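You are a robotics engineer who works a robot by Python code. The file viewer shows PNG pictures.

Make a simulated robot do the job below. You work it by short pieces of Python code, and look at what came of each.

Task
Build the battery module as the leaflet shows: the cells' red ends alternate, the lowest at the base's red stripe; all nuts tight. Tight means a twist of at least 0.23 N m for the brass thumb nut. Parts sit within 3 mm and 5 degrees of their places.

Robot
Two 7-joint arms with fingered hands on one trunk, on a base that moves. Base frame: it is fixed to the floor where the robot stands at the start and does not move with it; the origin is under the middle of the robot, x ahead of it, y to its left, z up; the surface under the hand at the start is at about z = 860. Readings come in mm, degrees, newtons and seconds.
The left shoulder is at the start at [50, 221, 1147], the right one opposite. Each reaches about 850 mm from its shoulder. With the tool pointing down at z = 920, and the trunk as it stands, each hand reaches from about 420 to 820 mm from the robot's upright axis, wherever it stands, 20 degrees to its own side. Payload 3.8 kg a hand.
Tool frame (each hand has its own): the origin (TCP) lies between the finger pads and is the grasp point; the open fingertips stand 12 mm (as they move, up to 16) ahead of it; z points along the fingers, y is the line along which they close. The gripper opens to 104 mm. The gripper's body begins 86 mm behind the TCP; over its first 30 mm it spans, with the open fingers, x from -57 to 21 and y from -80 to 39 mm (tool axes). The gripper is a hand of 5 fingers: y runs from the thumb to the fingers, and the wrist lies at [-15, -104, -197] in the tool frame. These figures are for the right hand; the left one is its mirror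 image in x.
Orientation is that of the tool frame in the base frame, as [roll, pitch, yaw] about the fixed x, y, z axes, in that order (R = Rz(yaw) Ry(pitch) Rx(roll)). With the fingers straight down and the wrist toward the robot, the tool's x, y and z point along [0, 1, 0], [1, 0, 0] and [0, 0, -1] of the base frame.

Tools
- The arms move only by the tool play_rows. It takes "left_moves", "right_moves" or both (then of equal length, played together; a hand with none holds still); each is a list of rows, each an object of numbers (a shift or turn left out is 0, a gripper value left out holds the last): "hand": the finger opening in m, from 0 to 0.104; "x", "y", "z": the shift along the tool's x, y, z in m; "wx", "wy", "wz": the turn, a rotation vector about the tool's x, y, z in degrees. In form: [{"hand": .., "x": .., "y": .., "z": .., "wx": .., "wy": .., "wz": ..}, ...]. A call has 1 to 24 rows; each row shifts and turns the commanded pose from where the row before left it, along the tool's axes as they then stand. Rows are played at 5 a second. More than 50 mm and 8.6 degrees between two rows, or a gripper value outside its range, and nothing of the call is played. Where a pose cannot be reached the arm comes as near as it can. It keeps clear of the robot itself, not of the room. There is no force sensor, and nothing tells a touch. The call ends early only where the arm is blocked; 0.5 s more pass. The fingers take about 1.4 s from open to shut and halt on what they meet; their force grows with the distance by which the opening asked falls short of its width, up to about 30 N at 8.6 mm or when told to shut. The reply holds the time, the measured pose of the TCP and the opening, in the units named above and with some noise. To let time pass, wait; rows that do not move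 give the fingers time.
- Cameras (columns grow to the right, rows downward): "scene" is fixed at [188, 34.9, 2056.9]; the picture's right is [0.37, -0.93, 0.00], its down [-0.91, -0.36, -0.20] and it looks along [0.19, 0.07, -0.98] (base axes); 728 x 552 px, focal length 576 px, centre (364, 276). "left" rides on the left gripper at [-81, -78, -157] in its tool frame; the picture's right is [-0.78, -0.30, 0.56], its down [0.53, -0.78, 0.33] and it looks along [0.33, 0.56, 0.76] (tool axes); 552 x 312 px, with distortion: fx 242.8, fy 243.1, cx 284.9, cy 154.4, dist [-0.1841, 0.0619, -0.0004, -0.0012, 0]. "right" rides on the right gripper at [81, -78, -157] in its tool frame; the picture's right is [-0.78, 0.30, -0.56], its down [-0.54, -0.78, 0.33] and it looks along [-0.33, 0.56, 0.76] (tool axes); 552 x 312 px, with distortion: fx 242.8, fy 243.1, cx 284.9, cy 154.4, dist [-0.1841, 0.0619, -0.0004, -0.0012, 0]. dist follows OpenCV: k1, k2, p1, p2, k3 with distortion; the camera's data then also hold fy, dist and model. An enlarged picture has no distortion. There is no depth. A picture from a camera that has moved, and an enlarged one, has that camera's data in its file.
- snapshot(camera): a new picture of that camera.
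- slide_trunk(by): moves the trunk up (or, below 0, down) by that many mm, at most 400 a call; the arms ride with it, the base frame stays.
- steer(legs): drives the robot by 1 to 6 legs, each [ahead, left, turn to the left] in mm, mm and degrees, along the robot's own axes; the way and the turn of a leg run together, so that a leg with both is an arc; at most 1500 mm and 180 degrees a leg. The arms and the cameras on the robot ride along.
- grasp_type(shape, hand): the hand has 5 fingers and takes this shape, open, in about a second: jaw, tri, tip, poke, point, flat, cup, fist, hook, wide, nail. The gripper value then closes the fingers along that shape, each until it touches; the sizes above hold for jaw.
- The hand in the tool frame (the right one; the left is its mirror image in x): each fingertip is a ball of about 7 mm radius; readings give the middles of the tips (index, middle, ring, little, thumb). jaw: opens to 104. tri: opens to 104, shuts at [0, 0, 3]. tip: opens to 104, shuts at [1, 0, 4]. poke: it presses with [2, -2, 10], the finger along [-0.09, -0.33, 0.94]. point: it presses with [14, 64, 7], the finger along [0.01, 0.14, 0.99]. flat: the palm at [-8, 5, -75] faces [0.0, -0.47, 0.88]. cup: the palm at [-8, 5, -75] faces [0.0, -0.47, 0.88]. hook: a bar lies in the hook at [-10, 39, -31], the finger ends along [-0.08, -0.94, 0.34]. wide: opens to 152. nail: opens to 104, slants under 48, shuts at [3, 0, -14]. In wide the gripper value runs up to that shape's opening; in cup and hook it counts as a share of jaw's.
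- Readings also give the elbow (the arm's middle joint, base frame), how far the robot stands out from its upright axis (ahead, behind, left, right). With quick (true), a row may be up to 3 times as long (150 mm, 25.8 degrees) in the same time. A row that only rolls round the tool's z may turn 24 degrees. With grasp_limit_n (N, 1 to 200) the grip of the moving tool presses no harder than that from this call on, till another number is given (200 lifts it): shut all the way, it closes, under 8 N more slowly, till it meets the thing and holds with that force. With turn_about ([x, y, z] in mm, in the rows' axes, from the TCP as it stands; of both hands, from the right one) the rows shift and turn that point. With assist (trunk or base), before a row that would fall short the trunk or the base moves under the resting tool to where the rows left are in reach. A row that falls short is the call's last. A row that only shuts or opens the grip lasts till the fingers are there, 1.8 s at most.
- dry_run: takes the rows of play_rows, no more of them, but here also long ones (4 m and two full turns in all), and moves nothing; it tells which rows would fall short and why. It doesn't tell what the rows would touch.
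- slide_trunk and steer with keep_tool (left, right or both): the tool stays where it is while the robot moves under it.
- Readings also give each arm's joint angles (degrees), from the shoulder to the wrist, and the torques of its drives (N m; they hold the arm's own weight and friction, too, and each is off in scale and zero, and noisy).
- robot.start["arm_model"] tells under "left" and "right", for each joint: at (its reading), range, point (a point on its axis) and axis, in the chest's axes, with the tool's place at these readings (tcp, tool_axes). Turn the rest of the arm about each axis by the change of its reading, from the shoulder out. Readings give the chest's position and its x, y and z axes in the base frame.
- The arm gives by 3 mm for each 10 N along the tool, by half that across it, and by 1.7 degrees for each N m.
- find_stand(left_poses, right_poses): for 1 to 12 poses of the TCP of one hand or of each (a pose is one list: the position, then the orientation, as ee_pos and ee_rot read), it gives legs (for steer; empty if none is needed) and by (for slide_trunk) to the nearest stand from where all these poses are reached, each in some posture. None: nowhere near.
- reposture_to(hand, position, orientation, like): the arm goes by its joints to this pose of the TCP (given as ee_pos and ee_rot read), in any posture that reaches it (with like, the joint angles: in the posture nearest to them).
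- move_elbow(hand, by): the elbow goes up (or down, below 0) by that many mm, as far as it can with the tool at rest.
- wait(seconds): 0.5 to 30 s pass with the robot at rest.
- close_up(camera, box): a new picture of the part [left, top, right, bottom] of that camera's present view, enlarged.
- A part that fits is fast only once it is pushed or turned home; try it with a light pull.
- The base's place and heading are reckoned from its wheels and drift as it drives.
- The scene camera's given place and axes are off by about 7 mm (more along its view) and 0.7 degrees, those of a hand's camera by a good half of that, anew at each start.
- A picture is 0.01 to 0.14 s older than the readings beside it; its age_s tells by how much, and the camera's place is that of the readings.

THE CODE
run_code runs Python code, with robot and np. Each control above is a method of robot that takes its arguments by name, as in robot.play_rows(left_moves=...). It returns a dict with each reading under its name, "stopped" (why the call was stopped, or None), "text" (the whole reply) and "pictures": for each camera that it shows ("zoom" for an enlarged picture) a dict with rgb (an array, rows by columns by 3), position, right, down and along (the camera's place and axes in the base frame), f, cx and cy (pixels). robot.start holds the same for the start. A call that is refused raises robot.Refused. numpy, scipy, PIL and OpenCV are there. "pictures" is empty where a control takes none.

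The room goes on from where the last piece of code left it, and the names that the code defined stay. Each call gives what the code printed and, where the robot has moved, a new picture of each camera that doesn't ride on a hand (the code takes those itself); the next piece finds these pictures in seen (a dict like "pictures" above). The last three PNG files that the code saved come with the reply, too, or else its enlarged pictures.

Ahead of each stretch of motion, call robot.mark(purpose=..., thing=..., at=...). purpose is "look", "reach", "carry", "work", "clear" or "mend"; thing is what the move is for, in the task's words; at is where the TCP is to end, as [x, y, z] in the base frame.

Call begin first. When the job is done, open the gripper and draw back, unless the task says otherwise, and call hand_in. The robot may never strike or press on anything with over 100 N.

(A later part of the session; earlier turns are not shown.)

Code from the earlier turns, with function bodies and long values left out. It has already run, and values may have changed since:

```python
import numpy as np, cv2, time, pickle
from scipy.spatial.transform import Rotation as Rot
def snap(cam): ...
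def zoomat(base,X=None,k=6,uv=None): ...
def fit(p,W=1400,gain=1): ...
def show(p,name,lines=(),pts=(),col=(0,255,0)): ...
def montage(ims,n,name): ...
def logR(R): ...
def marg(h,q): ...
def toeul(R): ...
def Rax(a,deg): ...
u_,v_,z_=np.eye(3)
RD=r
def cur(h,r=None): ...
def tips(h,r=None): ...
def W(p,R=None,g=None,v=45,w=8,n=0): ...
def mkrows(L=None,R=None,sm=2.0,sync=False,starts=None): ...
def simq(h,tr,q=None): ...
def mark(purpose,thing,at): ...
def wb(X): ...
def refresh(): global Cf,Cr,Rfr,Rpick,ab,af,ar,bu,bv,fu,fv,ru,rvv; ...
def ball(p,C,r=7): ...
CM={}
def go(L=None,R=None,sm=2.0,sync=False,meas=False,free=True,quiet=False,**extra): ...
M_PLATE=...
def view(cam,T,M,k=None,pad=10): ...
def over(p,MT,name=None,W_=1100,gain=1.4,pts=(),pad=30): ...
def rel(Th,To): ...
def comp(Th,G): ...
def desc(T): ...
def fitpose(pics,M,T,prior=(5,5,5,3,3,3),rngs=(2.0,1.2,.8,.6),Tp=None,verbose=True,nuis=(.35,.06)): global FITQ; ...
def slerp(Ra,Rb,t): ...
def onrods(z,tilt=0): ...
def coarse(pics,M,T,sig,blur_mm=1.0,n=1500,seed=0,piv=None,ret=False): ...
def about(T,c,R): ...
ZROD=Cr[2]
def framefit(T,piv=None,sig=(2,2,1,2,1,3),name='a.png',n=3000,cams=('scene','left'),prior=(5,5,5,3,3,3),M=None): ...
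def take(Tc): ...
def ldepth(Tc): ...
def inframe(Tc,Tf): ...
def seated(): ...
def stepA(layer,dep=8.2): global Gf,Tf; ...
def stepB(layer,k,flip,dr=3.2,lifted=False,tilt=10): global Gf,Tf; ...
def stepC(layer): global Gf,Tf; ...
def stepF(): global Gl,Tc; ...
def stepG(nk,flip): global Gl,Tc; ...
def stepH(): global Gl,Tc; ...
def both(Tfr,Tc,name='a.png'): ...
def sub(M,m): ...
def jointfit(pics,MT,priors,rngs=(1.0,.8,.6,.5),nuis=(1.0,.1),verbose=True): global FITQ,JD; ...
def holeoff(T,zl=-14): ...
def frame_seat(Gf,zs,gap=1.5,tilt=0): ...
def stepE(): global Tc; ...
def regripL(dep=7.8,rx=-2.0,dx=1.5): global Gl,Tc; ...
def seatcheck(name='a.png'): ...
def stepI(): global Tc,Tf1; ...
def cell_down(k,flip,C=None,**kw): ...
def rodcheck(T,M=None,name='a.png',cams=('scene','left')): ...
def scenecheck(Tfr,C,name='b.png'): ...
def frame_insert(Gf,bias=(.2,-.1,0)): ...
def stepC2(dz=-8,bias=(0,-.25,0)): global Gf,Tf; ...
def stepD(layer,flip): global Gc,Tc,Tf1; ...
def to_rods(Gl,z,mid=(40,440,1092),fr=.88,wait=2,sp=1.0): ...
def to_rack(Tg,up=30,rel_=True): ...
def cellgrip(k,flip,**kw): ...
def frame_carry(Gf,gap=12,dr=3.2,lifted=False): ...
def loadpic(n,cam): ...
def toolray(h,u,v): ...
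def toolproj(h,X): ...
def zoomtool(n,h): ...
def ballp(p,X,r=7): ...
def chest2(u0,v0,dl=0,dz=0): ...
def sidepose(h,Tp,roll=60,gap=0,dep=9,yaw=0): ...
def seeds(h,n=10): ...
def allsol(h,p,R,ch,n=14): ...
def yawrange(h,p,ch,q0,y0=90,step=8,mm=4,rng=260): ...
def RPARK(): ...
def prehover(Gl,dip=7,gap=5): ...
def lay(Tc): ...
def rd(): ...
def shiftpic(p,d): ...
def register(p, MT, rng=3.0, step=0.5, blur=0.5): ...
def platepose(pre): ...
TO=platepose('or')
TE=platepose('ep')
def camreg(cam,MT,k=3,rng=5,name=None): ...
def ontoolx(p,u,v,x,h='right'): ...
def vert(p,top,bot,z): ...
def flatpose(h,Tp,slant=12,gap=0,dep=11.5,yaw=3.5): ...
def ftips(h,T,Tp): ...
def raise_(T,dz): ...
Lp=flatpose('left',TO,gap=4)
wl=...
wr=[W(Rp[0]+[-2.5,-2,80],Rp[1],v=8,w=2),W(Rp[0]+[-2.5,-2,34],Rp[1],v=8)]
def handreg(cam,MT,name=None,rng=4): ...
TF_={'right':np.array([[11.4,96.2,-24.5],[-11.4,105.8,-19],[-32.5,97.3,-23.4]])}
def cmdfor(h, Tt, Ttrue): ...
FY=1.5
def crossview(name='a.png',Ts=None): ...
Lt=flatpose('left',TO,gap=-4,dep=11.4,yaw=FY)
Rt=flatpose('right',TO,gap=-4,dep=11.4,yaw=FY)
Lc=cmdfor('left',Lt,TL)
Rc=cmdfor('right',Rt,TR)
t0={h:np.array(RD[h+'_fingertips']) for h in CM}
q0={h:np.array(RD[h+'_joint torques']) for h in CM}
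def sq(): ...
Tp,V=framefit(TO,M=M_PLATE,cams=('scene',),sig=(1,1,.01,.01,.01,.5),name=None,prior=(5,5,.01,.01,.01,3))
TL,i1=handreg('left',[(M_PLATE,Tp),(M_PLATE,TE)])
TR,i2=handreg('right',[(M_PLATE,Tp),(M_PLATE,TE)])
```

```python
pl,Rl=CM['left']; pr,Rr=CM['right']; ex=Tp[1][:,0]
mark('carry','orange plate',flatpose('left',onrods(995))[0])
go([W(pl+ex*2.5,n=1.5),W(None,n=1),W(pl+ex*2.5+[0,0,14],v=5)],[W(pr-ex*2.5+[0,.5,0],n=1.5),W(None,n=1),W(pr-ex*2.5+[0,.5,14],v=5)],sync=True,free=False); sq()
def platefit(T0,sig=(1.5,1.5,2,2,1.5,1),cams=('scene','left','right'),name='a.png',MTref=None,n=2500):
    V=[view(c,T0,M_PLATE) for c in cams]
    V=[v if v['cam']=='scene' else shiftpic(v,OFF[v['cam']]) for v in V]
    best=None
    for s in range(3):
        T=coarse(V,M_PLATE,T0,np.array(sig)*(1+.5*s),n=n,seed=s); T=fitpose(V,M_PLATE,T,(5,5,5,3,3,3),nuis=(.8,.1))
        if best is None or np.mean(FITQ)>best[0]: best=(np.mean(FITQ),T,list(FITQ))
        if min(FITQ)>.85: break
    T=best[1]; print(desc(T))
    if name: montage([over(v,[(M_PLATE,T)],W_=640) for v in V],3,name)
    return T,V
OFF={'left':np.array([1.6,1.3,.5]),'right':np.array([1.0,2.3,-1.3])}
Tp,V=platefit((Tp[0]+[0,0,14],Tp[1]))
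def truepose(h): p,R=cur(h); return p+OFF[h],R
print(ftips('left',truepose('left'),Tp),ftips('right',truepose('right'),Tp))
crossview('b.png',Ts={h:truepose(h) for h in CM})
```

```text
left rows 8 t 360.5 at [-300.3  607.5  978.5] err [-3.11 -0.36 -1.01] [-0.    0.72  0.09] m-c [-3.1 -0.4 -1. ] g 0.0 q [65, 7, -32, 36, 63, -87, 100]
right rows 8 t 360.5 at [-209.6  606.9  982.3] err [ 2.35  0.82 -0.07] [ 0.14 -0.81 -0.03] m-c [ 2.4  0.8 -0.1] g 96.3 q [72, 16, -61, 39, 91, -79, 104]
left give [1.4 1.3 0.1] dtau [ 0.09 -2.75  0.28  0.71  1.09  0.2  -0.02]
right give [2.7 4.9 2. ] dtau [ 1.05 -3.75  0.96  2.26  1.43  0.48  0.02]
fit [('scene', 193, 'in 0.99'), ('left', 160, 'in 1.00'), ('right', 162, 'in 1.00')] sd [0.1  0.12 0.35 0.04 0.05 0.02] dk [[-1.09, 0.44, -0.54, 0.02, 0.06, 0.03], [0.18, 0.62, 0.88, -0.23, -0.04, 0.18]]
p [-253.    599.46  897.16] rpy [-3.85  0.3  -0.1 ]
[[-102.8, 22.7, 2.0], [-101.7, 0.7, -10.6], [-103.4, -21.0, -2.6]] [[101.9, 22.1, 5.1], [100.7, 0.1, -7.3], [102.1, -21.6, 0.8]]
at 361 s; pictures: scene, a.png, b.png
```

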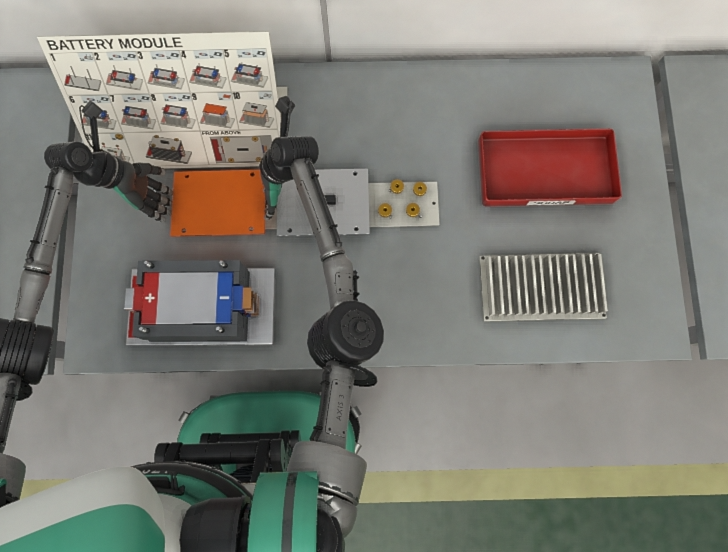

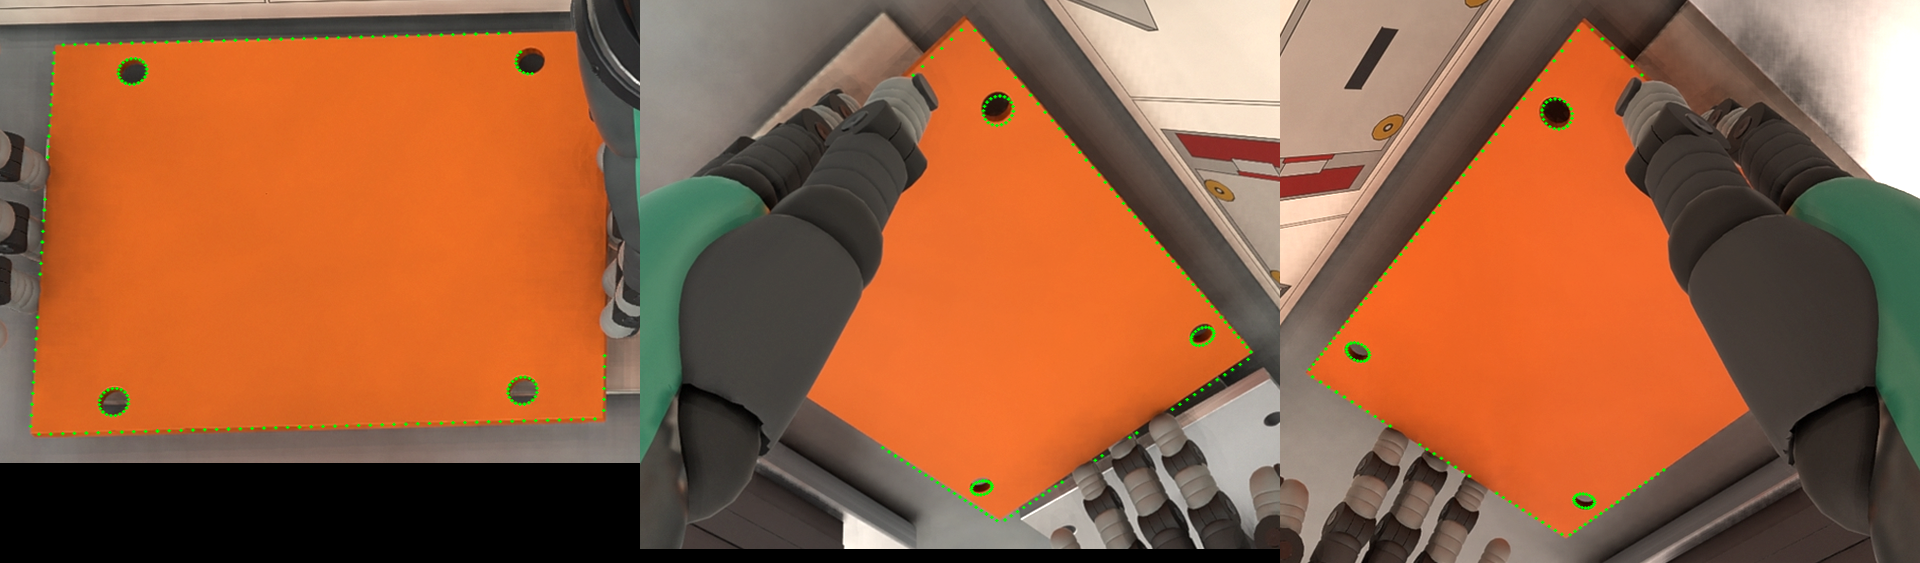

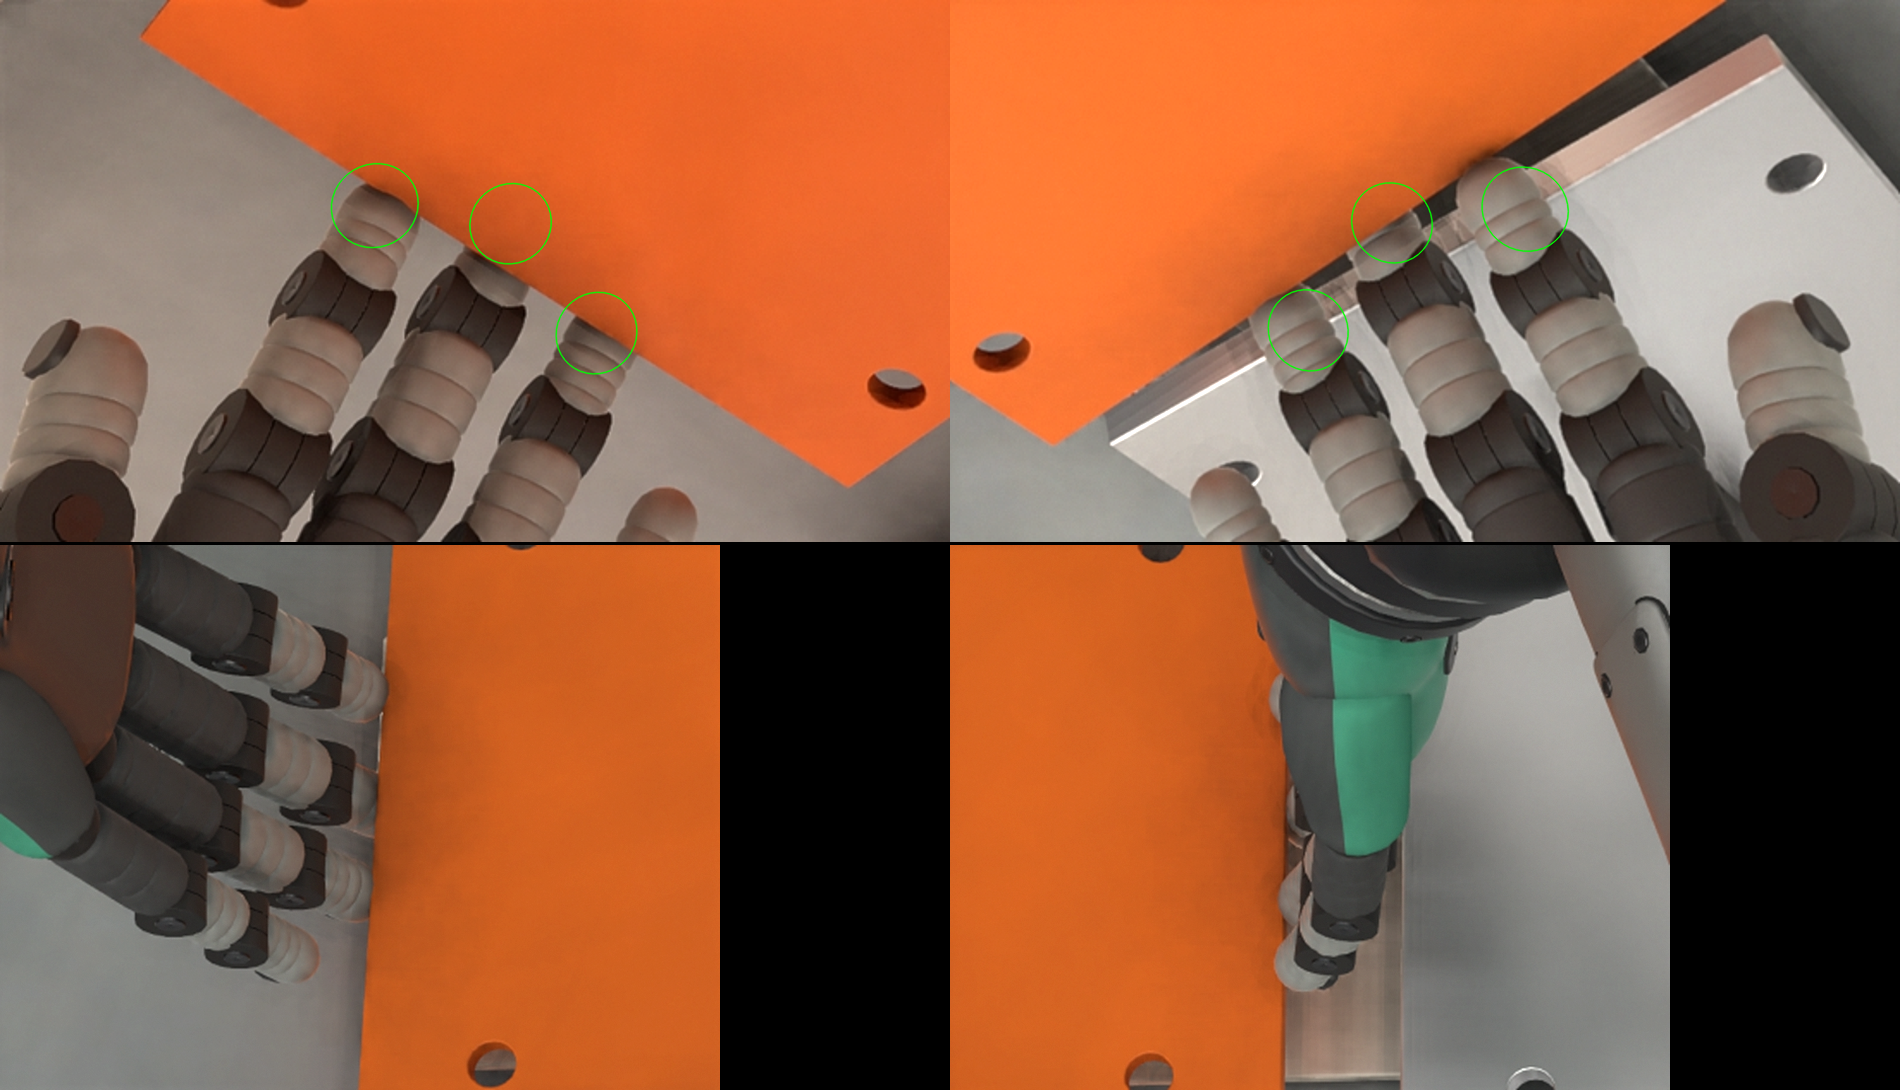

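```python
def contact(h,Tp): s=1 if h=='right' else -1; return Tp[0]+Tp[1]@[98*s,0,-4.2]
def slanted(h,T,c,da,Tp):
    s=1 if h=='right' else -1; return about(T,c,Rax(Tp[1][:,1],s*da))
C={h:contact(h,Tp)-OFF[h]-(cur(h)[0]-CM[h][0]) for h in CM}
WP={}
for h in CM:
    WP[h]=[W(*raise_(slanted(h,CM[h],C[h],13*f,Tp),30*g),n=1.5) for f,g in((.15,.3),(.45,.6),(.8,.85),(1,1))]
    print(h,toeul(CM[h][1]).round(1),(WP[h][-1]['R']@[0,.845,.535]).round(2),(CM[h][1]@[0,.845,.535]).round(2))
kw,trs=mkrows(WP['left'],WP['right'],starts=CM,sync=True)
for h in trs:
    Q,E=simq(h,trs[h][1]); print(h,len(Q),Q[-1].round(0),min(marg(h,q) for q in Q).round(0),E.max().round(1))
    assert (WP[h][-1]['R']@[0,.845,.535])[0]*(1 if h=='left' else -1)>.35 and E.max()<1
go(WP['left'],WP['right'],sync=True,free=False); sq()
Tp,V=platefit((Tp[0]+[0,0,30],Tp[1]),sig=(1.5,1.5,2,3,1.5,1))
print(ftips('left',truepose('left'),Tp),ftips('right',truepose('right'),Tp))
crossview('b.png',Ts={h:truepose(h) for h in CM})
```

```text
left [-110.4    0.4  -91.8] [ 0.42  0.   -0.91] [ 0.21 -0.   -0.98]
right [-110.5    0.1   91.1] [-0.42 -0.   -0.91] [-0.21 -0.01 -0.98]
left 8 [ 64.  10. -24.  36.  71. -89.  96.] 26.0 0.0
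right 8 [ 69.  20. -53.  39. 100. -81.  98.] 34.0 0.0
left rows 8 t 362.8 at [-319.6  607.3 1018. ] err [-1.71 -1.17 -1.08] [-0.2   0.97 -0.24] m-c [-1.7 -1.2 -1.1] g 96.1 q [64, 10, -24, 38, 71, -90, 97]
right rows 8 t 362.8 at [-188.4  607.1 1019.8] err [ 2.16  0.45 -2.38] [-0.17 -0.73  0.24] m-c [ 2.2  0.4 -2.4] g 0.0 q [69, 20, -53, 39, 99, -82, 98]
left give [3.1 2.3 1.8] dtau [ 0.19 -2.66  0.84  0.19  1.15  0.31 -0.1 ]
right give [ 1.6  0.9 -0.9] dtau [ 0.32 -2.97  0.91  2.48  1.52  0.4   0.01]
fit [('scene', 228, 'in 0.82'), ('left', 155, 'in 0.97'), ('right', 164, 'in 0.97')] sd [0.09 0.12 0.31 0.05 0.05 0.02] dk [[-0.86, 0.54, 0.51, 0.03, 0.07, 0.13], [0.07, 0.1, -0.6, -0.21, -0.12, 0.14]]
fit [('scene', 228, 'in 0.82'), ('left', 155, 'in 0.97'), ('right', 164, 'in 0.97')] sd [0.09 0.12 0.31 0.05 0.05 0.02] dk [[-0.86, 0.54, 0.51, 0.03, 0.07, 0.13], [0.07, 0.1, -0.6, -0.21, -0.12, 0.14]]
fit [('scene', 228, 'in 0.82'), ('left', 155, 'in 0.98'), ('right', 164, 'in 0.97')] sd [0.09 0.12 0.31 0.05 0.05 0.02] dk [[-0.86, 0.55, 0.51, 0.03, 0.06, 0.13], [0.07, 0.1, -0.6, -0.21, -0.12, 0.14]]
p [-251.72  599.38  928.05] rpy [-2.8   0.55 -0.64]
[[-104.5, 21.0, -1.0], [-100.5, -1.2, -12.6], [-103.9, -22.8, -4.8]] [[102.0, 22.7, 0.8], [98.5, 0.4, -10.6], [101.9, -21.1, -2.5]]
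at 363 s; pictures: scene, a.png, b.png
```

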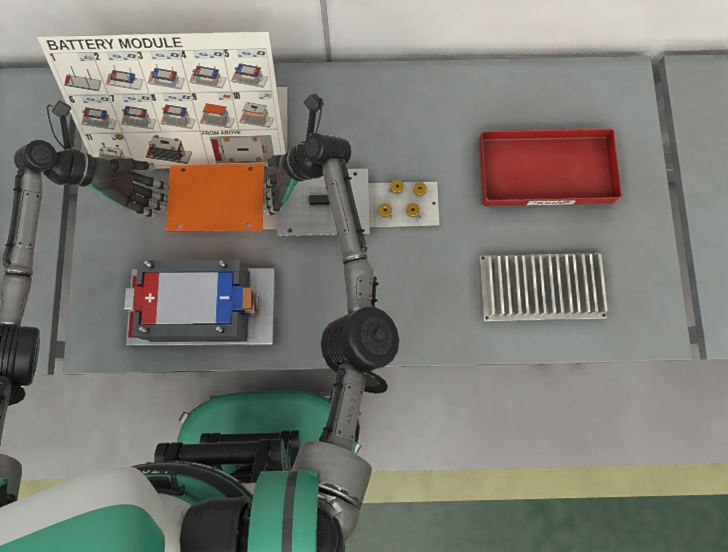

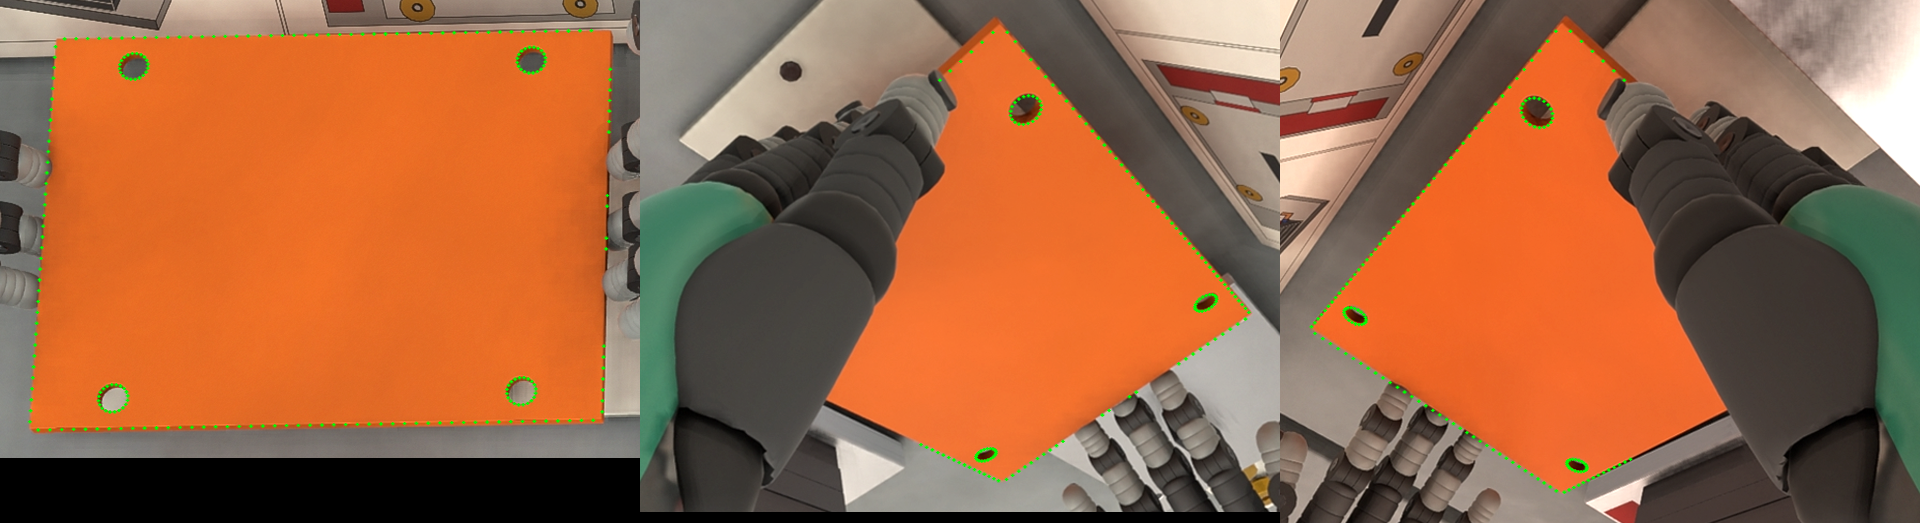

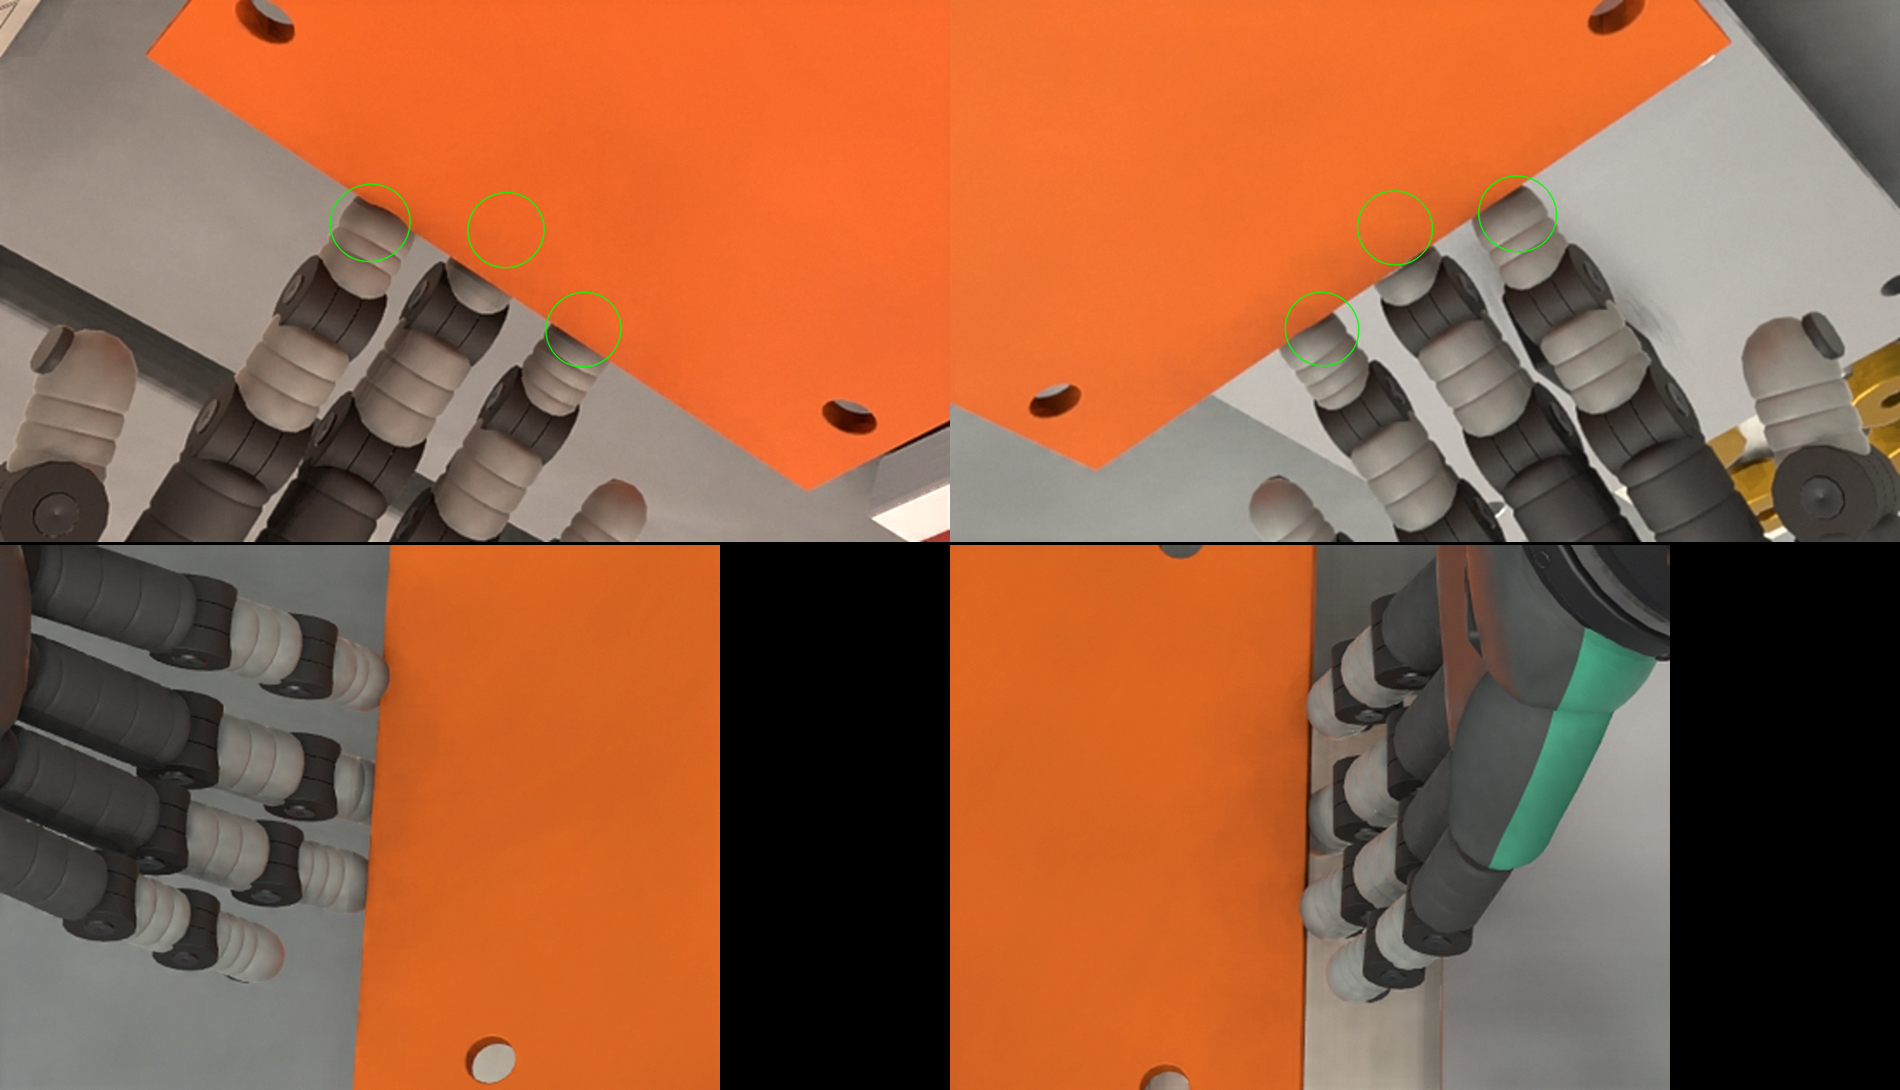

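```python
def Tplate(z,dxy=(0,0)): return np.array([Cr[0]+dxy[0],Cr[1]+dxy[1],z]),Rax(z_,ab)
def bimove(Tp,path,sm=2.0,run=True,extra=None,**k):
    # path: (plate pose, rows) ; both hands ride rigidly with the plate
    G={h:rel(Tp,CM[h]) for h in CM}; WP={h:[W(*comp(T,G[h]),v=49,w=8,n=n) for T,n in path]+((extra or {}).get(h) or []) for h in CM}
    kw,trs=mkrows(WP['left'],WP['right'],sm=sm,starts=CM,sync=True)
    for h in trs:
        Q,E=simq(h,trs[h][1]); print(h,len(Q),Q[-1].round(0),min(marg(h,q) for q in Q).round(0),np.abs(np.diff(Q,axis=0)).max().round(0),E.max().round(1)); assert E.max()<1
    if run: go(WP['left'],WP['right'],sm=sm,sync=True,free=False,**k)
    return kw
Te=Tplate(ZROD+4+15); c0=Tp[0]
def mix(p,f): return np.array(p,float),slerp(Tp[1],Te[1],f)
path=[(mix(c0+[0,-4,25],.15),2),(mix(c0+[-5,-22,80],.5),3),(mix(c0+[-14,-55,116],.8),2.3),(mix([-278,485,1052],1),2.6),(mix([-288,410,1049],1),3.4),(mix(Te[0]+[0,3,10],1),2),(Te,1.5)]
kw=bimove(Tp,path,run=False); r=robot.dry_run(**kw); print(r['text'][:100]); assert 'every row is in reach' in r['text']
bimove(Tp,path); sq()
Tp,V=platefit(Te,sig=(2,2,2,2,1.5,1))
print(ftips('left',truepose('left'),Tp),ftips('right',truepose('right'),Tp)); print(holeoff(Tp,-4))
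```

```text
left 19 [  26.   30.   -5.  117.   84. -104.  132.] 10.0 7.0 0.0
right 19 [ 52.  56. -46. 121.  99. -69. 143.] 23.0 7.0 0.0
every row is in reach
left fingertips at the last pose, as now bent (base frame): [[219.0, 516.0, 10
left 19 [  26.   30.   -5.  117.   84. -104.  132.] 10.0 7.0 0.0
right 19 [ 52.  56. -46. 121.  99. -69. 143.] 23.0 7.0 0.0
left rows 19 t 367.7 at [-358.   385.3 1118.9] err [-1.34 -1.39 -1.17] [-0.16  0.85 -0.1 ] m-c [-1.3 -1.4 -1.2] g 96.1 q [27, 38, -10, 117, 90, -97, 132]
right rows 19 t 367.7 at [-226.4  381.9 1122.6] err [ 3.05 -0.82 -1.8 ] [-0.03 -0.48  0.15] m-c [ 3.1 -0.8 -1.8] g 0.0 q [55, 57, -50, 121, 100, -68, 143]
left give [-1.  -1.2 -0.7] dtau [-9.    3.74  1.81 -2.05  0.64  1.08 -0.16]
right give [3.7 5.2 2.7] dtau [-6.74  0.78  3.03 -0.28  0.77  1.4  -0.04]
fit [('scene', 220, 'in 0.95'), ('left', 161, 'in 1.00'), ('right', 158, 'in 1.00')] sd [0.1  0.06 0.29 0.05 0.05 0.02] dk [[1.08, 0.15, 0.09, 0.04, 0.17, 0.15], [1.46, -1.05, -1.29, -0.21, -0.09, 0.13]]
p [-290.05  380.74 1027.35] rpy [-6.23 -0.7  -1.07]
[[-103.4, 21.5, 4.5], [-99.7, 0.6, -9.5], [-103.1, -21.6, -4.0]] [[103.0, 20.6, 4.1], [99.1, -0.4, -9.6], [102.5, -22.6, -4.0]]
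[[-0.78 -0.39  7.1 ]
 [ 0.13  0.32 20.55]
 [-0.8  -1.59  5.38]
 [ 0.11 -0.88 18.84]]
at 368 s; pictures: scene, a.png
```

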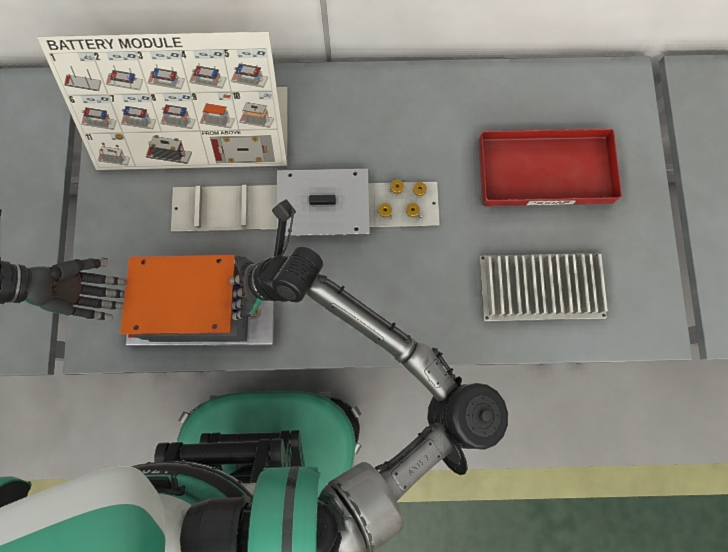

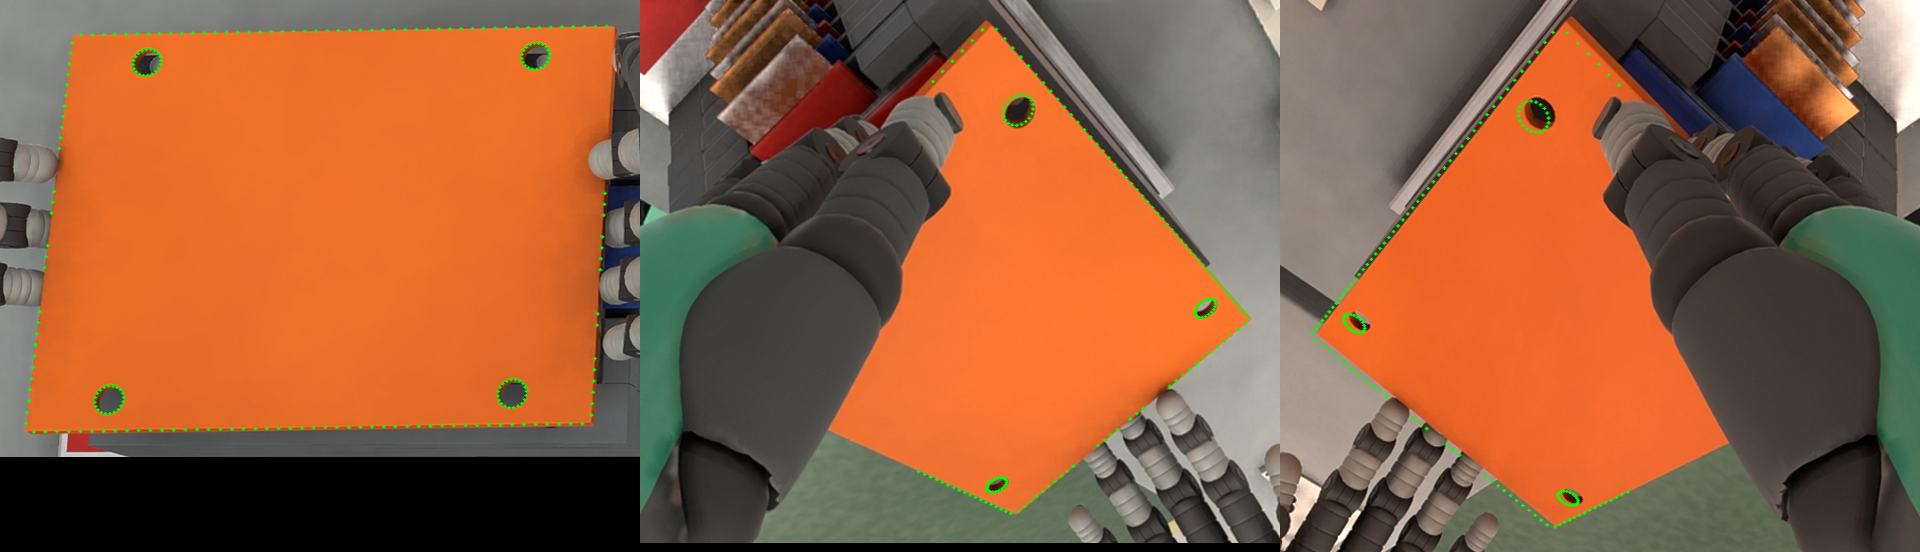

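```python
def rolled(T,a): return T[0],Rax(T[1][:,0],a)@T[1]
path=[(rolled(Tplate(ZROD+4+10),.3),2.5),(rolled(Tplate(ZROD+4+4),.6),1.5),(rolled(Tplate(ZROD+4-9),.6),3)]
bimove(Tp,path,sm=1.5); sq()
Tp,V=platefit(path[-1][0],sig=(1,1,1.5,2,1,.5))
print(ftips('left',truepose('left'),Tp),ftips('right',truepose('right'),Tp)); print(holeoff(Tp,-4))
```

```text
left 9 [ 19.  39.  -7. 122.  85. -91. 126.] 19.0 2.0 0.0
right 9 [ 49.  62. -50. 127.  94. -59. 140.] 17.0 2.0 0.0
left rows 9 t 370.4 at [-356.5  375.2 1097.1] err [-1.11 -1.08 -1.77] [-0.25  0.87 -0.03] m-c [-1.1 -1.1 -1.8] g 96.1 q [20, 40, -8, 122, 85, -92, 126]
right rows 9 t 370.4 at [-224.6  370.6 1100.3] err [ 3.52 -0.24 -1.01] [-0.25 -0.79  0.03] m-c [ 3.5 -0.2 -1. ] g 95.8 q [50, 62, -50, 127, 94, -60, 140]
left give [-1.4 -0.3 -0.7] dtau [-10.44   3.43   1.38  -1.62   0.67   1.13  -0.16]
right give [ 0.1  2.4 -1.7] dtau [-7.59  1.31  2.87  0.55  0.57  1.8   0.01]
fit [('scene', 229, 'in 0.95'), ('left', 166, 'in 0.77'), ('right', 166, 'in 0.90')] sd [0.09 0.06 0.28 0.05 0.05 0.02] dk [[0.86, 0.36, -0.46, -0.2, 0.16, -0.11], [2.05, -0.15, 0.2, 0.05, -0.02, 0.21]]
fit [('scene', 229, 'in 0.95'), ('left', 166, 'in 0.92'), ('right', 166, 'in 0.90')] sd [0.09 0.06 0.28 0.05 0.05 0.02] dk [[1.23, -0.21, -0.72, -0.1, 0.1, 0.17], [2.1, -0.16, 0.29, 0.03, -0.02, 0.2]]
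p [-291.31  382.03 1007.36] rpy [-7.48 -0.26 -1.75]
[[-101.5, 19.6, 5.2], [-97.8, 0.9, -11.5], [-101.2, -21.9, -9.2]] [[105.6, 19.2, 5.2], [101.7, 0.4, -11.3], [105.2, -22.4, -8.8]]
[[ -1.41  -0.2  -14.77]
 [ -1.87   0.87   1.36]
 [ -1.4    0.27 -15.4 ]
 [ -1.86   1.34   0.73]]
at 370 s; pictures: scene, a.png
```

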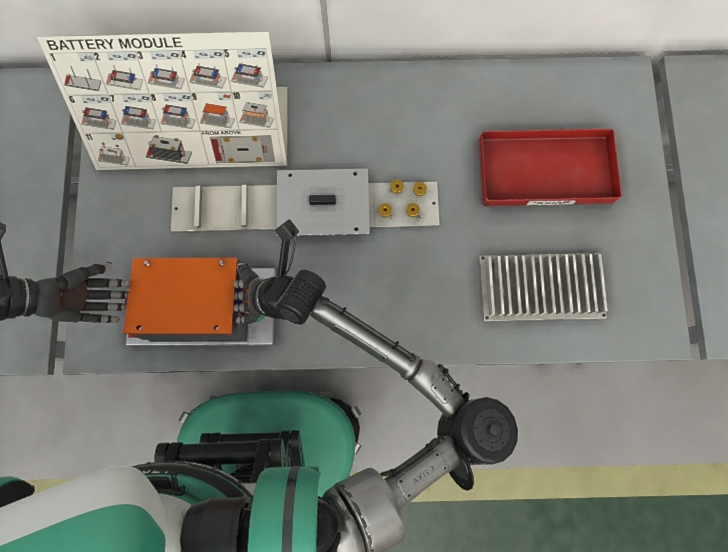

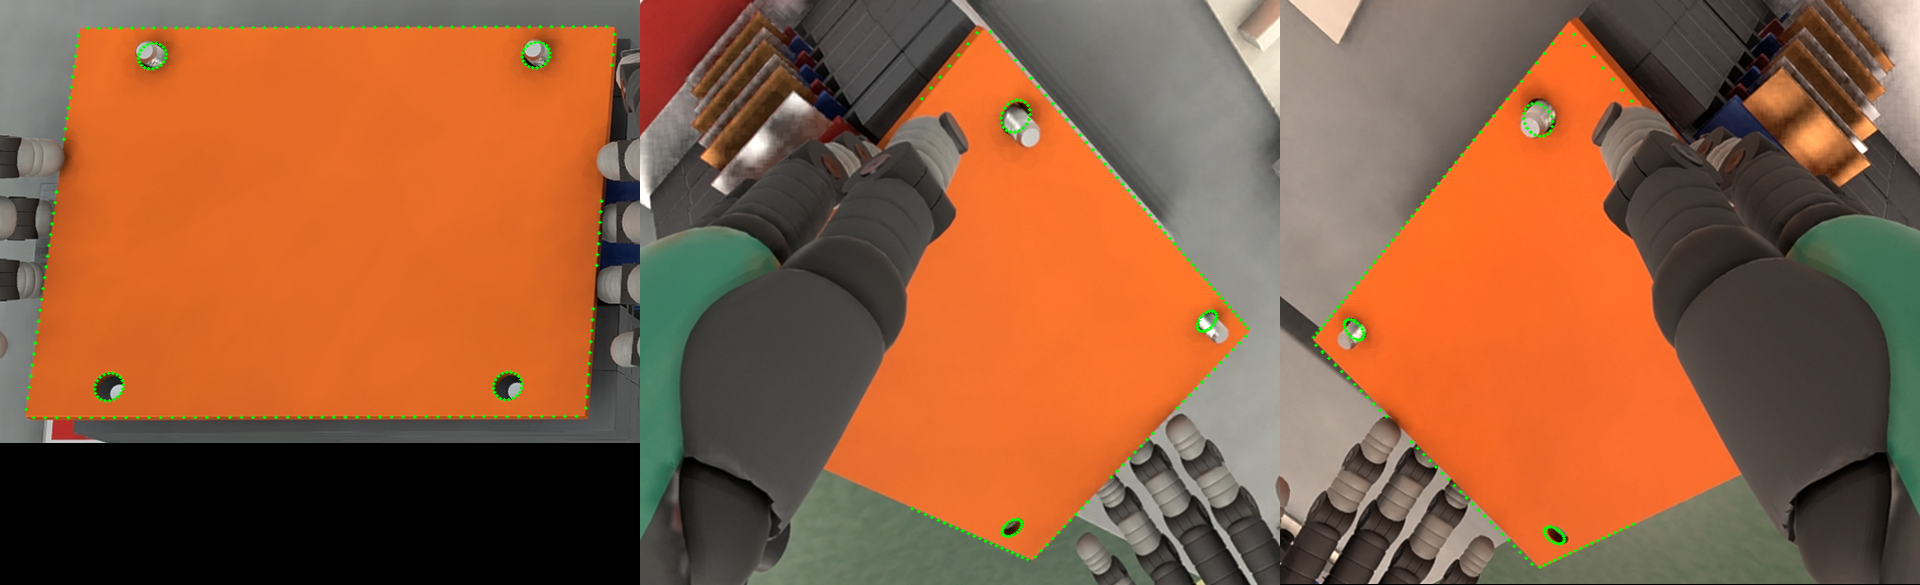

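```python
d=np.array([1.9,-.8,0]); T1=(Tp[0]+d,Rax(z_,.2)@Tp[1]); T2=rolled((T1[0]+[0,0,-7],T1[1]),4.5)
bimove(Tp,[(T1,1.5),(T1,1),(T2,3)],sm=1.0); sq()
Tp,V=platefit(T2,sig=(1,1,2,3,1,.5))
print(ftips('left',truepose('left'),Tp),ftips('right',truepose('right'),Tp)); print(holeoff(Tp,-4))
```

```text
left 7 [ 14.  40.  -5. 126.  83. -88. 122.] 18.0 2.0 0.0
right 7 [ 47.  64. -50. 130.  90. -54. 139.] 14.0 1.0 0.0
left rows 7 t 372.4 at [-356.4  367.4 1090.5] err [-2.78 -0.67 -0.51] [-0.03  0.79  0.21] m-c [-2.8 -0.7 -0.5] g 96.1 q [14, 40, -6, 126, 82, -88, 123]
right rows 7 t 372.4 at [-224.8  363.1 1092.5] err [ 1.57  0.19 -0.87] [-0.13 -0.73 -0.  ] m-c [ 1.6  0.2 -0.9] g 95.8 q [47, 64, -50, 130, 90, -55, 139]
left give [-0.2 -0.8 -0.1] dtau [-11.12   4.21   1.37  -0.4    0.9    1.19  -0.1 ]
right give [ 0.1  2.7 -2. ] dtau [-7.45  1.58  2.69  0.76  0.5   1.7   0.02]
fit [('scene', 231, 'in 0.96'), ('left', 172, 'in 0.93'), ('right', 172, 'in 0.93')] sd [0.1  0.06 0.31 0.04 0.04 0.02] dk [[0.56, -0.38, 0.56, -0.0, 0.11, 0.04], [0.48, -0.13, 0.01, -0.16, 0.04, 0.22]]
p [-288.54  382.91 1002.29] rpy [-13.09   0.03  -1.56]
[[-104.1, 17.5, 7.2], [-100.2, 2.1, -12.6], [-103.5, -20.8, -14.4]] [[102.7, 17.1, 6.8], [98.9, 1.4, -12.8], [102.3, -21.4, -14.4]]
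[[  1.07  -0.56 -26.09]
 [  1.15   2.66   1.99]
 [  1.07  -0.54 -26.02]
 [  1.15   2.69   2.06]]
at 372 s; pictures: scene, a.png
```

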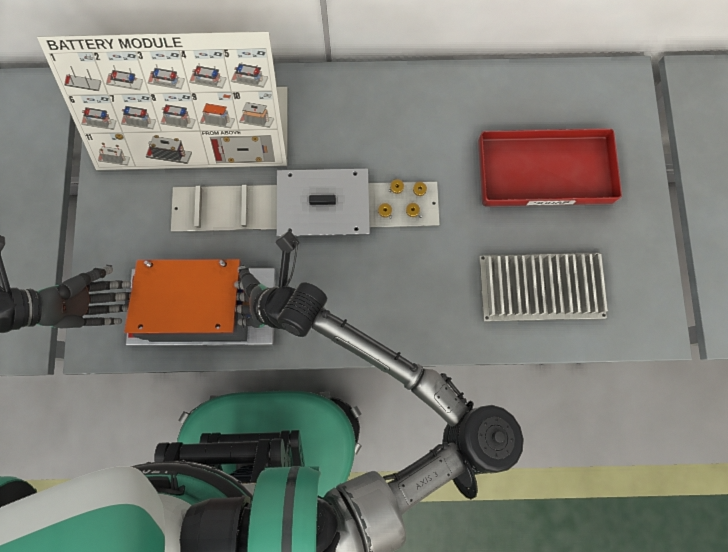

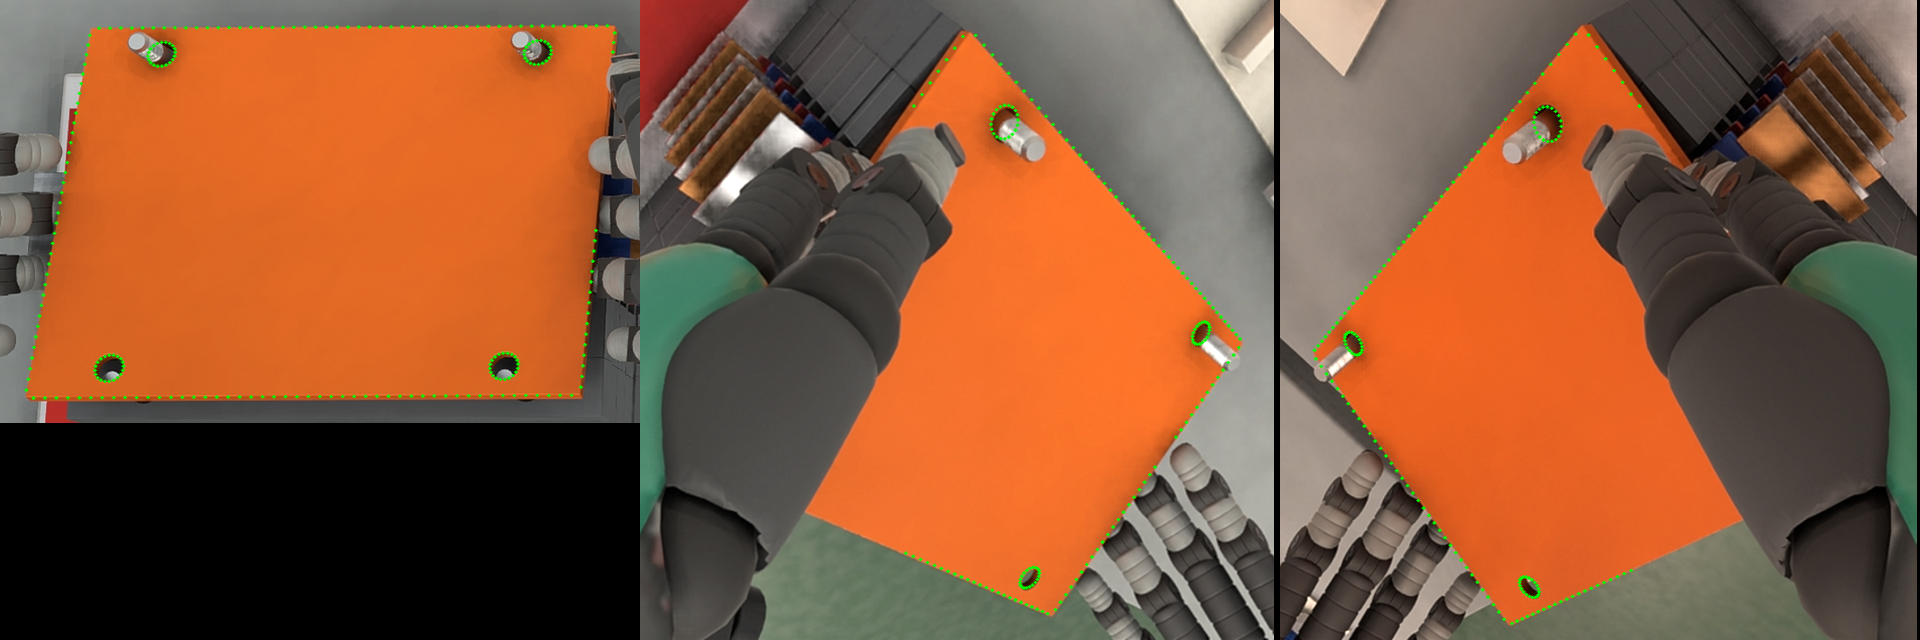

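```python
def OFFnow(h): return OFF[h]
def tiphold(h,Tp,y,dep,gap,inroll=0,slant=25):
    s=1 if h=='right' else -1; Tq=rolled(Tp,-inroll); p,R=flatpose(h,Tq,slant=slant,yaw=FY)
    c=Tp[0]+Tp[1]@[s*(98+6+gap),y,-dep]; return c-R@TF_[h][1],R
def tocmd(h,T): return T[0]-OFF[h],T[1]
Trest=rolled((Tp[0]+[0,0,-1],Tp[1]),-.5)
mark('mend','orange plate',tiphold('left',Trest,35,5.5,4)[0])
WP={}
for h in CM:
    s=1 if h=='right' else -1; Tt=tocmd(h,tiphold(h,Trest,35,5.5,4.5,inroll=-9.5)); p,R=CM[h]; print(h,(Tt[0]-p).round(1),np.degrees(logR(Tt[1]@R.T)).round(1),ftips(h,(Tt[0]+OFF[h],Tt[1]),Trest),(Tt[0]+OFF[h]+TF_[h]@Tt[1].T).round(1).tolist())
    WP[h]=[W(p+[s*11,0,0],n=2.5),W(Tt[0]+[s*1,0,1],Tt[1],n=4.5),W(Tt[0],n=1)]
kw,trs=mkrows(WP['left'],WP['right'],starts=CM,sync=True,sm=1.5)
for h in trs:
    Q,E=simq(h,trs[h][1]); print(h,len(Q),Q[-1].round(0),min(marg(h,q) for q in Q).round(0),E.max().round(1)); print([(p+OFF[h]+R@TF_[h][1]).round(0).tolist() for p,R,g in trs[h][1]])
```

```text
left [-10.9  66.1  -2.2] [-18.9   0.4  -1. ] [[-112.1, 55.9, 8.4], [-108.5, 35.0, -5.5], [-112.3, 12.8, -0.1]] [[-399.1, 442.2, 996.3], [-396.1, 418.6, 987.8], [-400.5, 398.4, 998.2]]
right [14.2 66.1 -2.8] [-18.3   0.5   0.9] [[112.1, 55.9, 8.4], [108.5, 35.0, -5.5], [112.3, 12.8, -0.1]] [[-174.9, 436.1, 996.2], [-179.2, 412.7, 987.7], [-175.9, 392.3, 998.1]]
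left 10 [  35.   35.  -17.  100.   90. -100.  127.] 14.0 0.0
[[-386.0, 386.0, 990.0], [-390.0, 386.0, 990.0], [-394.0, 386.0, 990.0], [-396.0, 390.0, 989.0], [-396.0, 397.0, 988.0], [-396.0, 403.0, 988.0], [-397.0, 410.0, 988.0], [-397.0, 416.0, 988.0], [-396.0, 419.0, 988.0], [-396.0, 419.0, 988.0]]
right 10 [ 55.  51. -51. 105. 105. -73. 134.] 14.0 0.0
[[-191.0, 379.0, 990.0], [-187.0, 379.0, 990.0], [-183.0, 379.0, 990.0], [-181.0, 383.0, 989.0], [-181.0, 390.0, 988.0], [-180.0, 397.0, 988.0], [-179.0, 404.0, 988.0], [-179.0, 411.0, 988.0], [-179.0, 413.0, 988.0], [-179.0, 413.0, 988.0]]
at 372 s; pictures: none, as the robot has not moved
```

```python
import inspect
T_,V_=platefit(Tp)
print(holeoff(T_,-4))
for h in('left','right'): print(h,'CM',CM[h][0].round(1),'true',truepose(h)[0].round(1),ftips(h,truepose(h),T_))
print(Trest)
print(holeoff(Trest,-4))
```

```text
fit [('scene', 231, 'in 0.97'), ('left', 172, 'in 0.95'), ('right', 172, 'in 0.95')] sd [0.1  0.06 0.31 0.04 0.04 0.02] dk [[0.6, -0.36, 0.46, -0.01, 0.09, 0.05], [0.49, -0.14, 0.02, -0.14, 0.04, 0.22]]
p [-288.53  382.92 1002.29] rpy [-13.11   0.03  -1.57]
[[  1.09  -0.56 -26.1 ]
 [  1.16   2.67   2.02]
 [  1.09  -0.53 -26.03]
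 [  1.16   2.7    2.08]]
left CM [-353.7  368.1 1091. ] true [-354.8  368.7 1091. ] [[-104.1, 17.5, 7.2], [-100.2, 2.1, -12.6], [-103.5, -20.8, -14.4]]
right CM [-226.4  363.  1093.3] true [-223.8  365.4 1091.2] [[102.7, 17.1, 6.8], [98.9, 1.4, -12.8], [102.3, -21.4, -14.4]]
(array([-288.54,  382.91, 1001.29]), array([[ 1.  ,  0.03,  0.01],
       [-0.03,  0.97,  0.23],
       [-0.  , -0.23,  0.97]]))
[[  1.06  -0.72 -27.61]
 [  1.15   2.75   1.53]
 [  1.06  -0.69 -27.54]
 [  1.15   2.78   1.6 ]]
at 372 s; pictures: a.png
```

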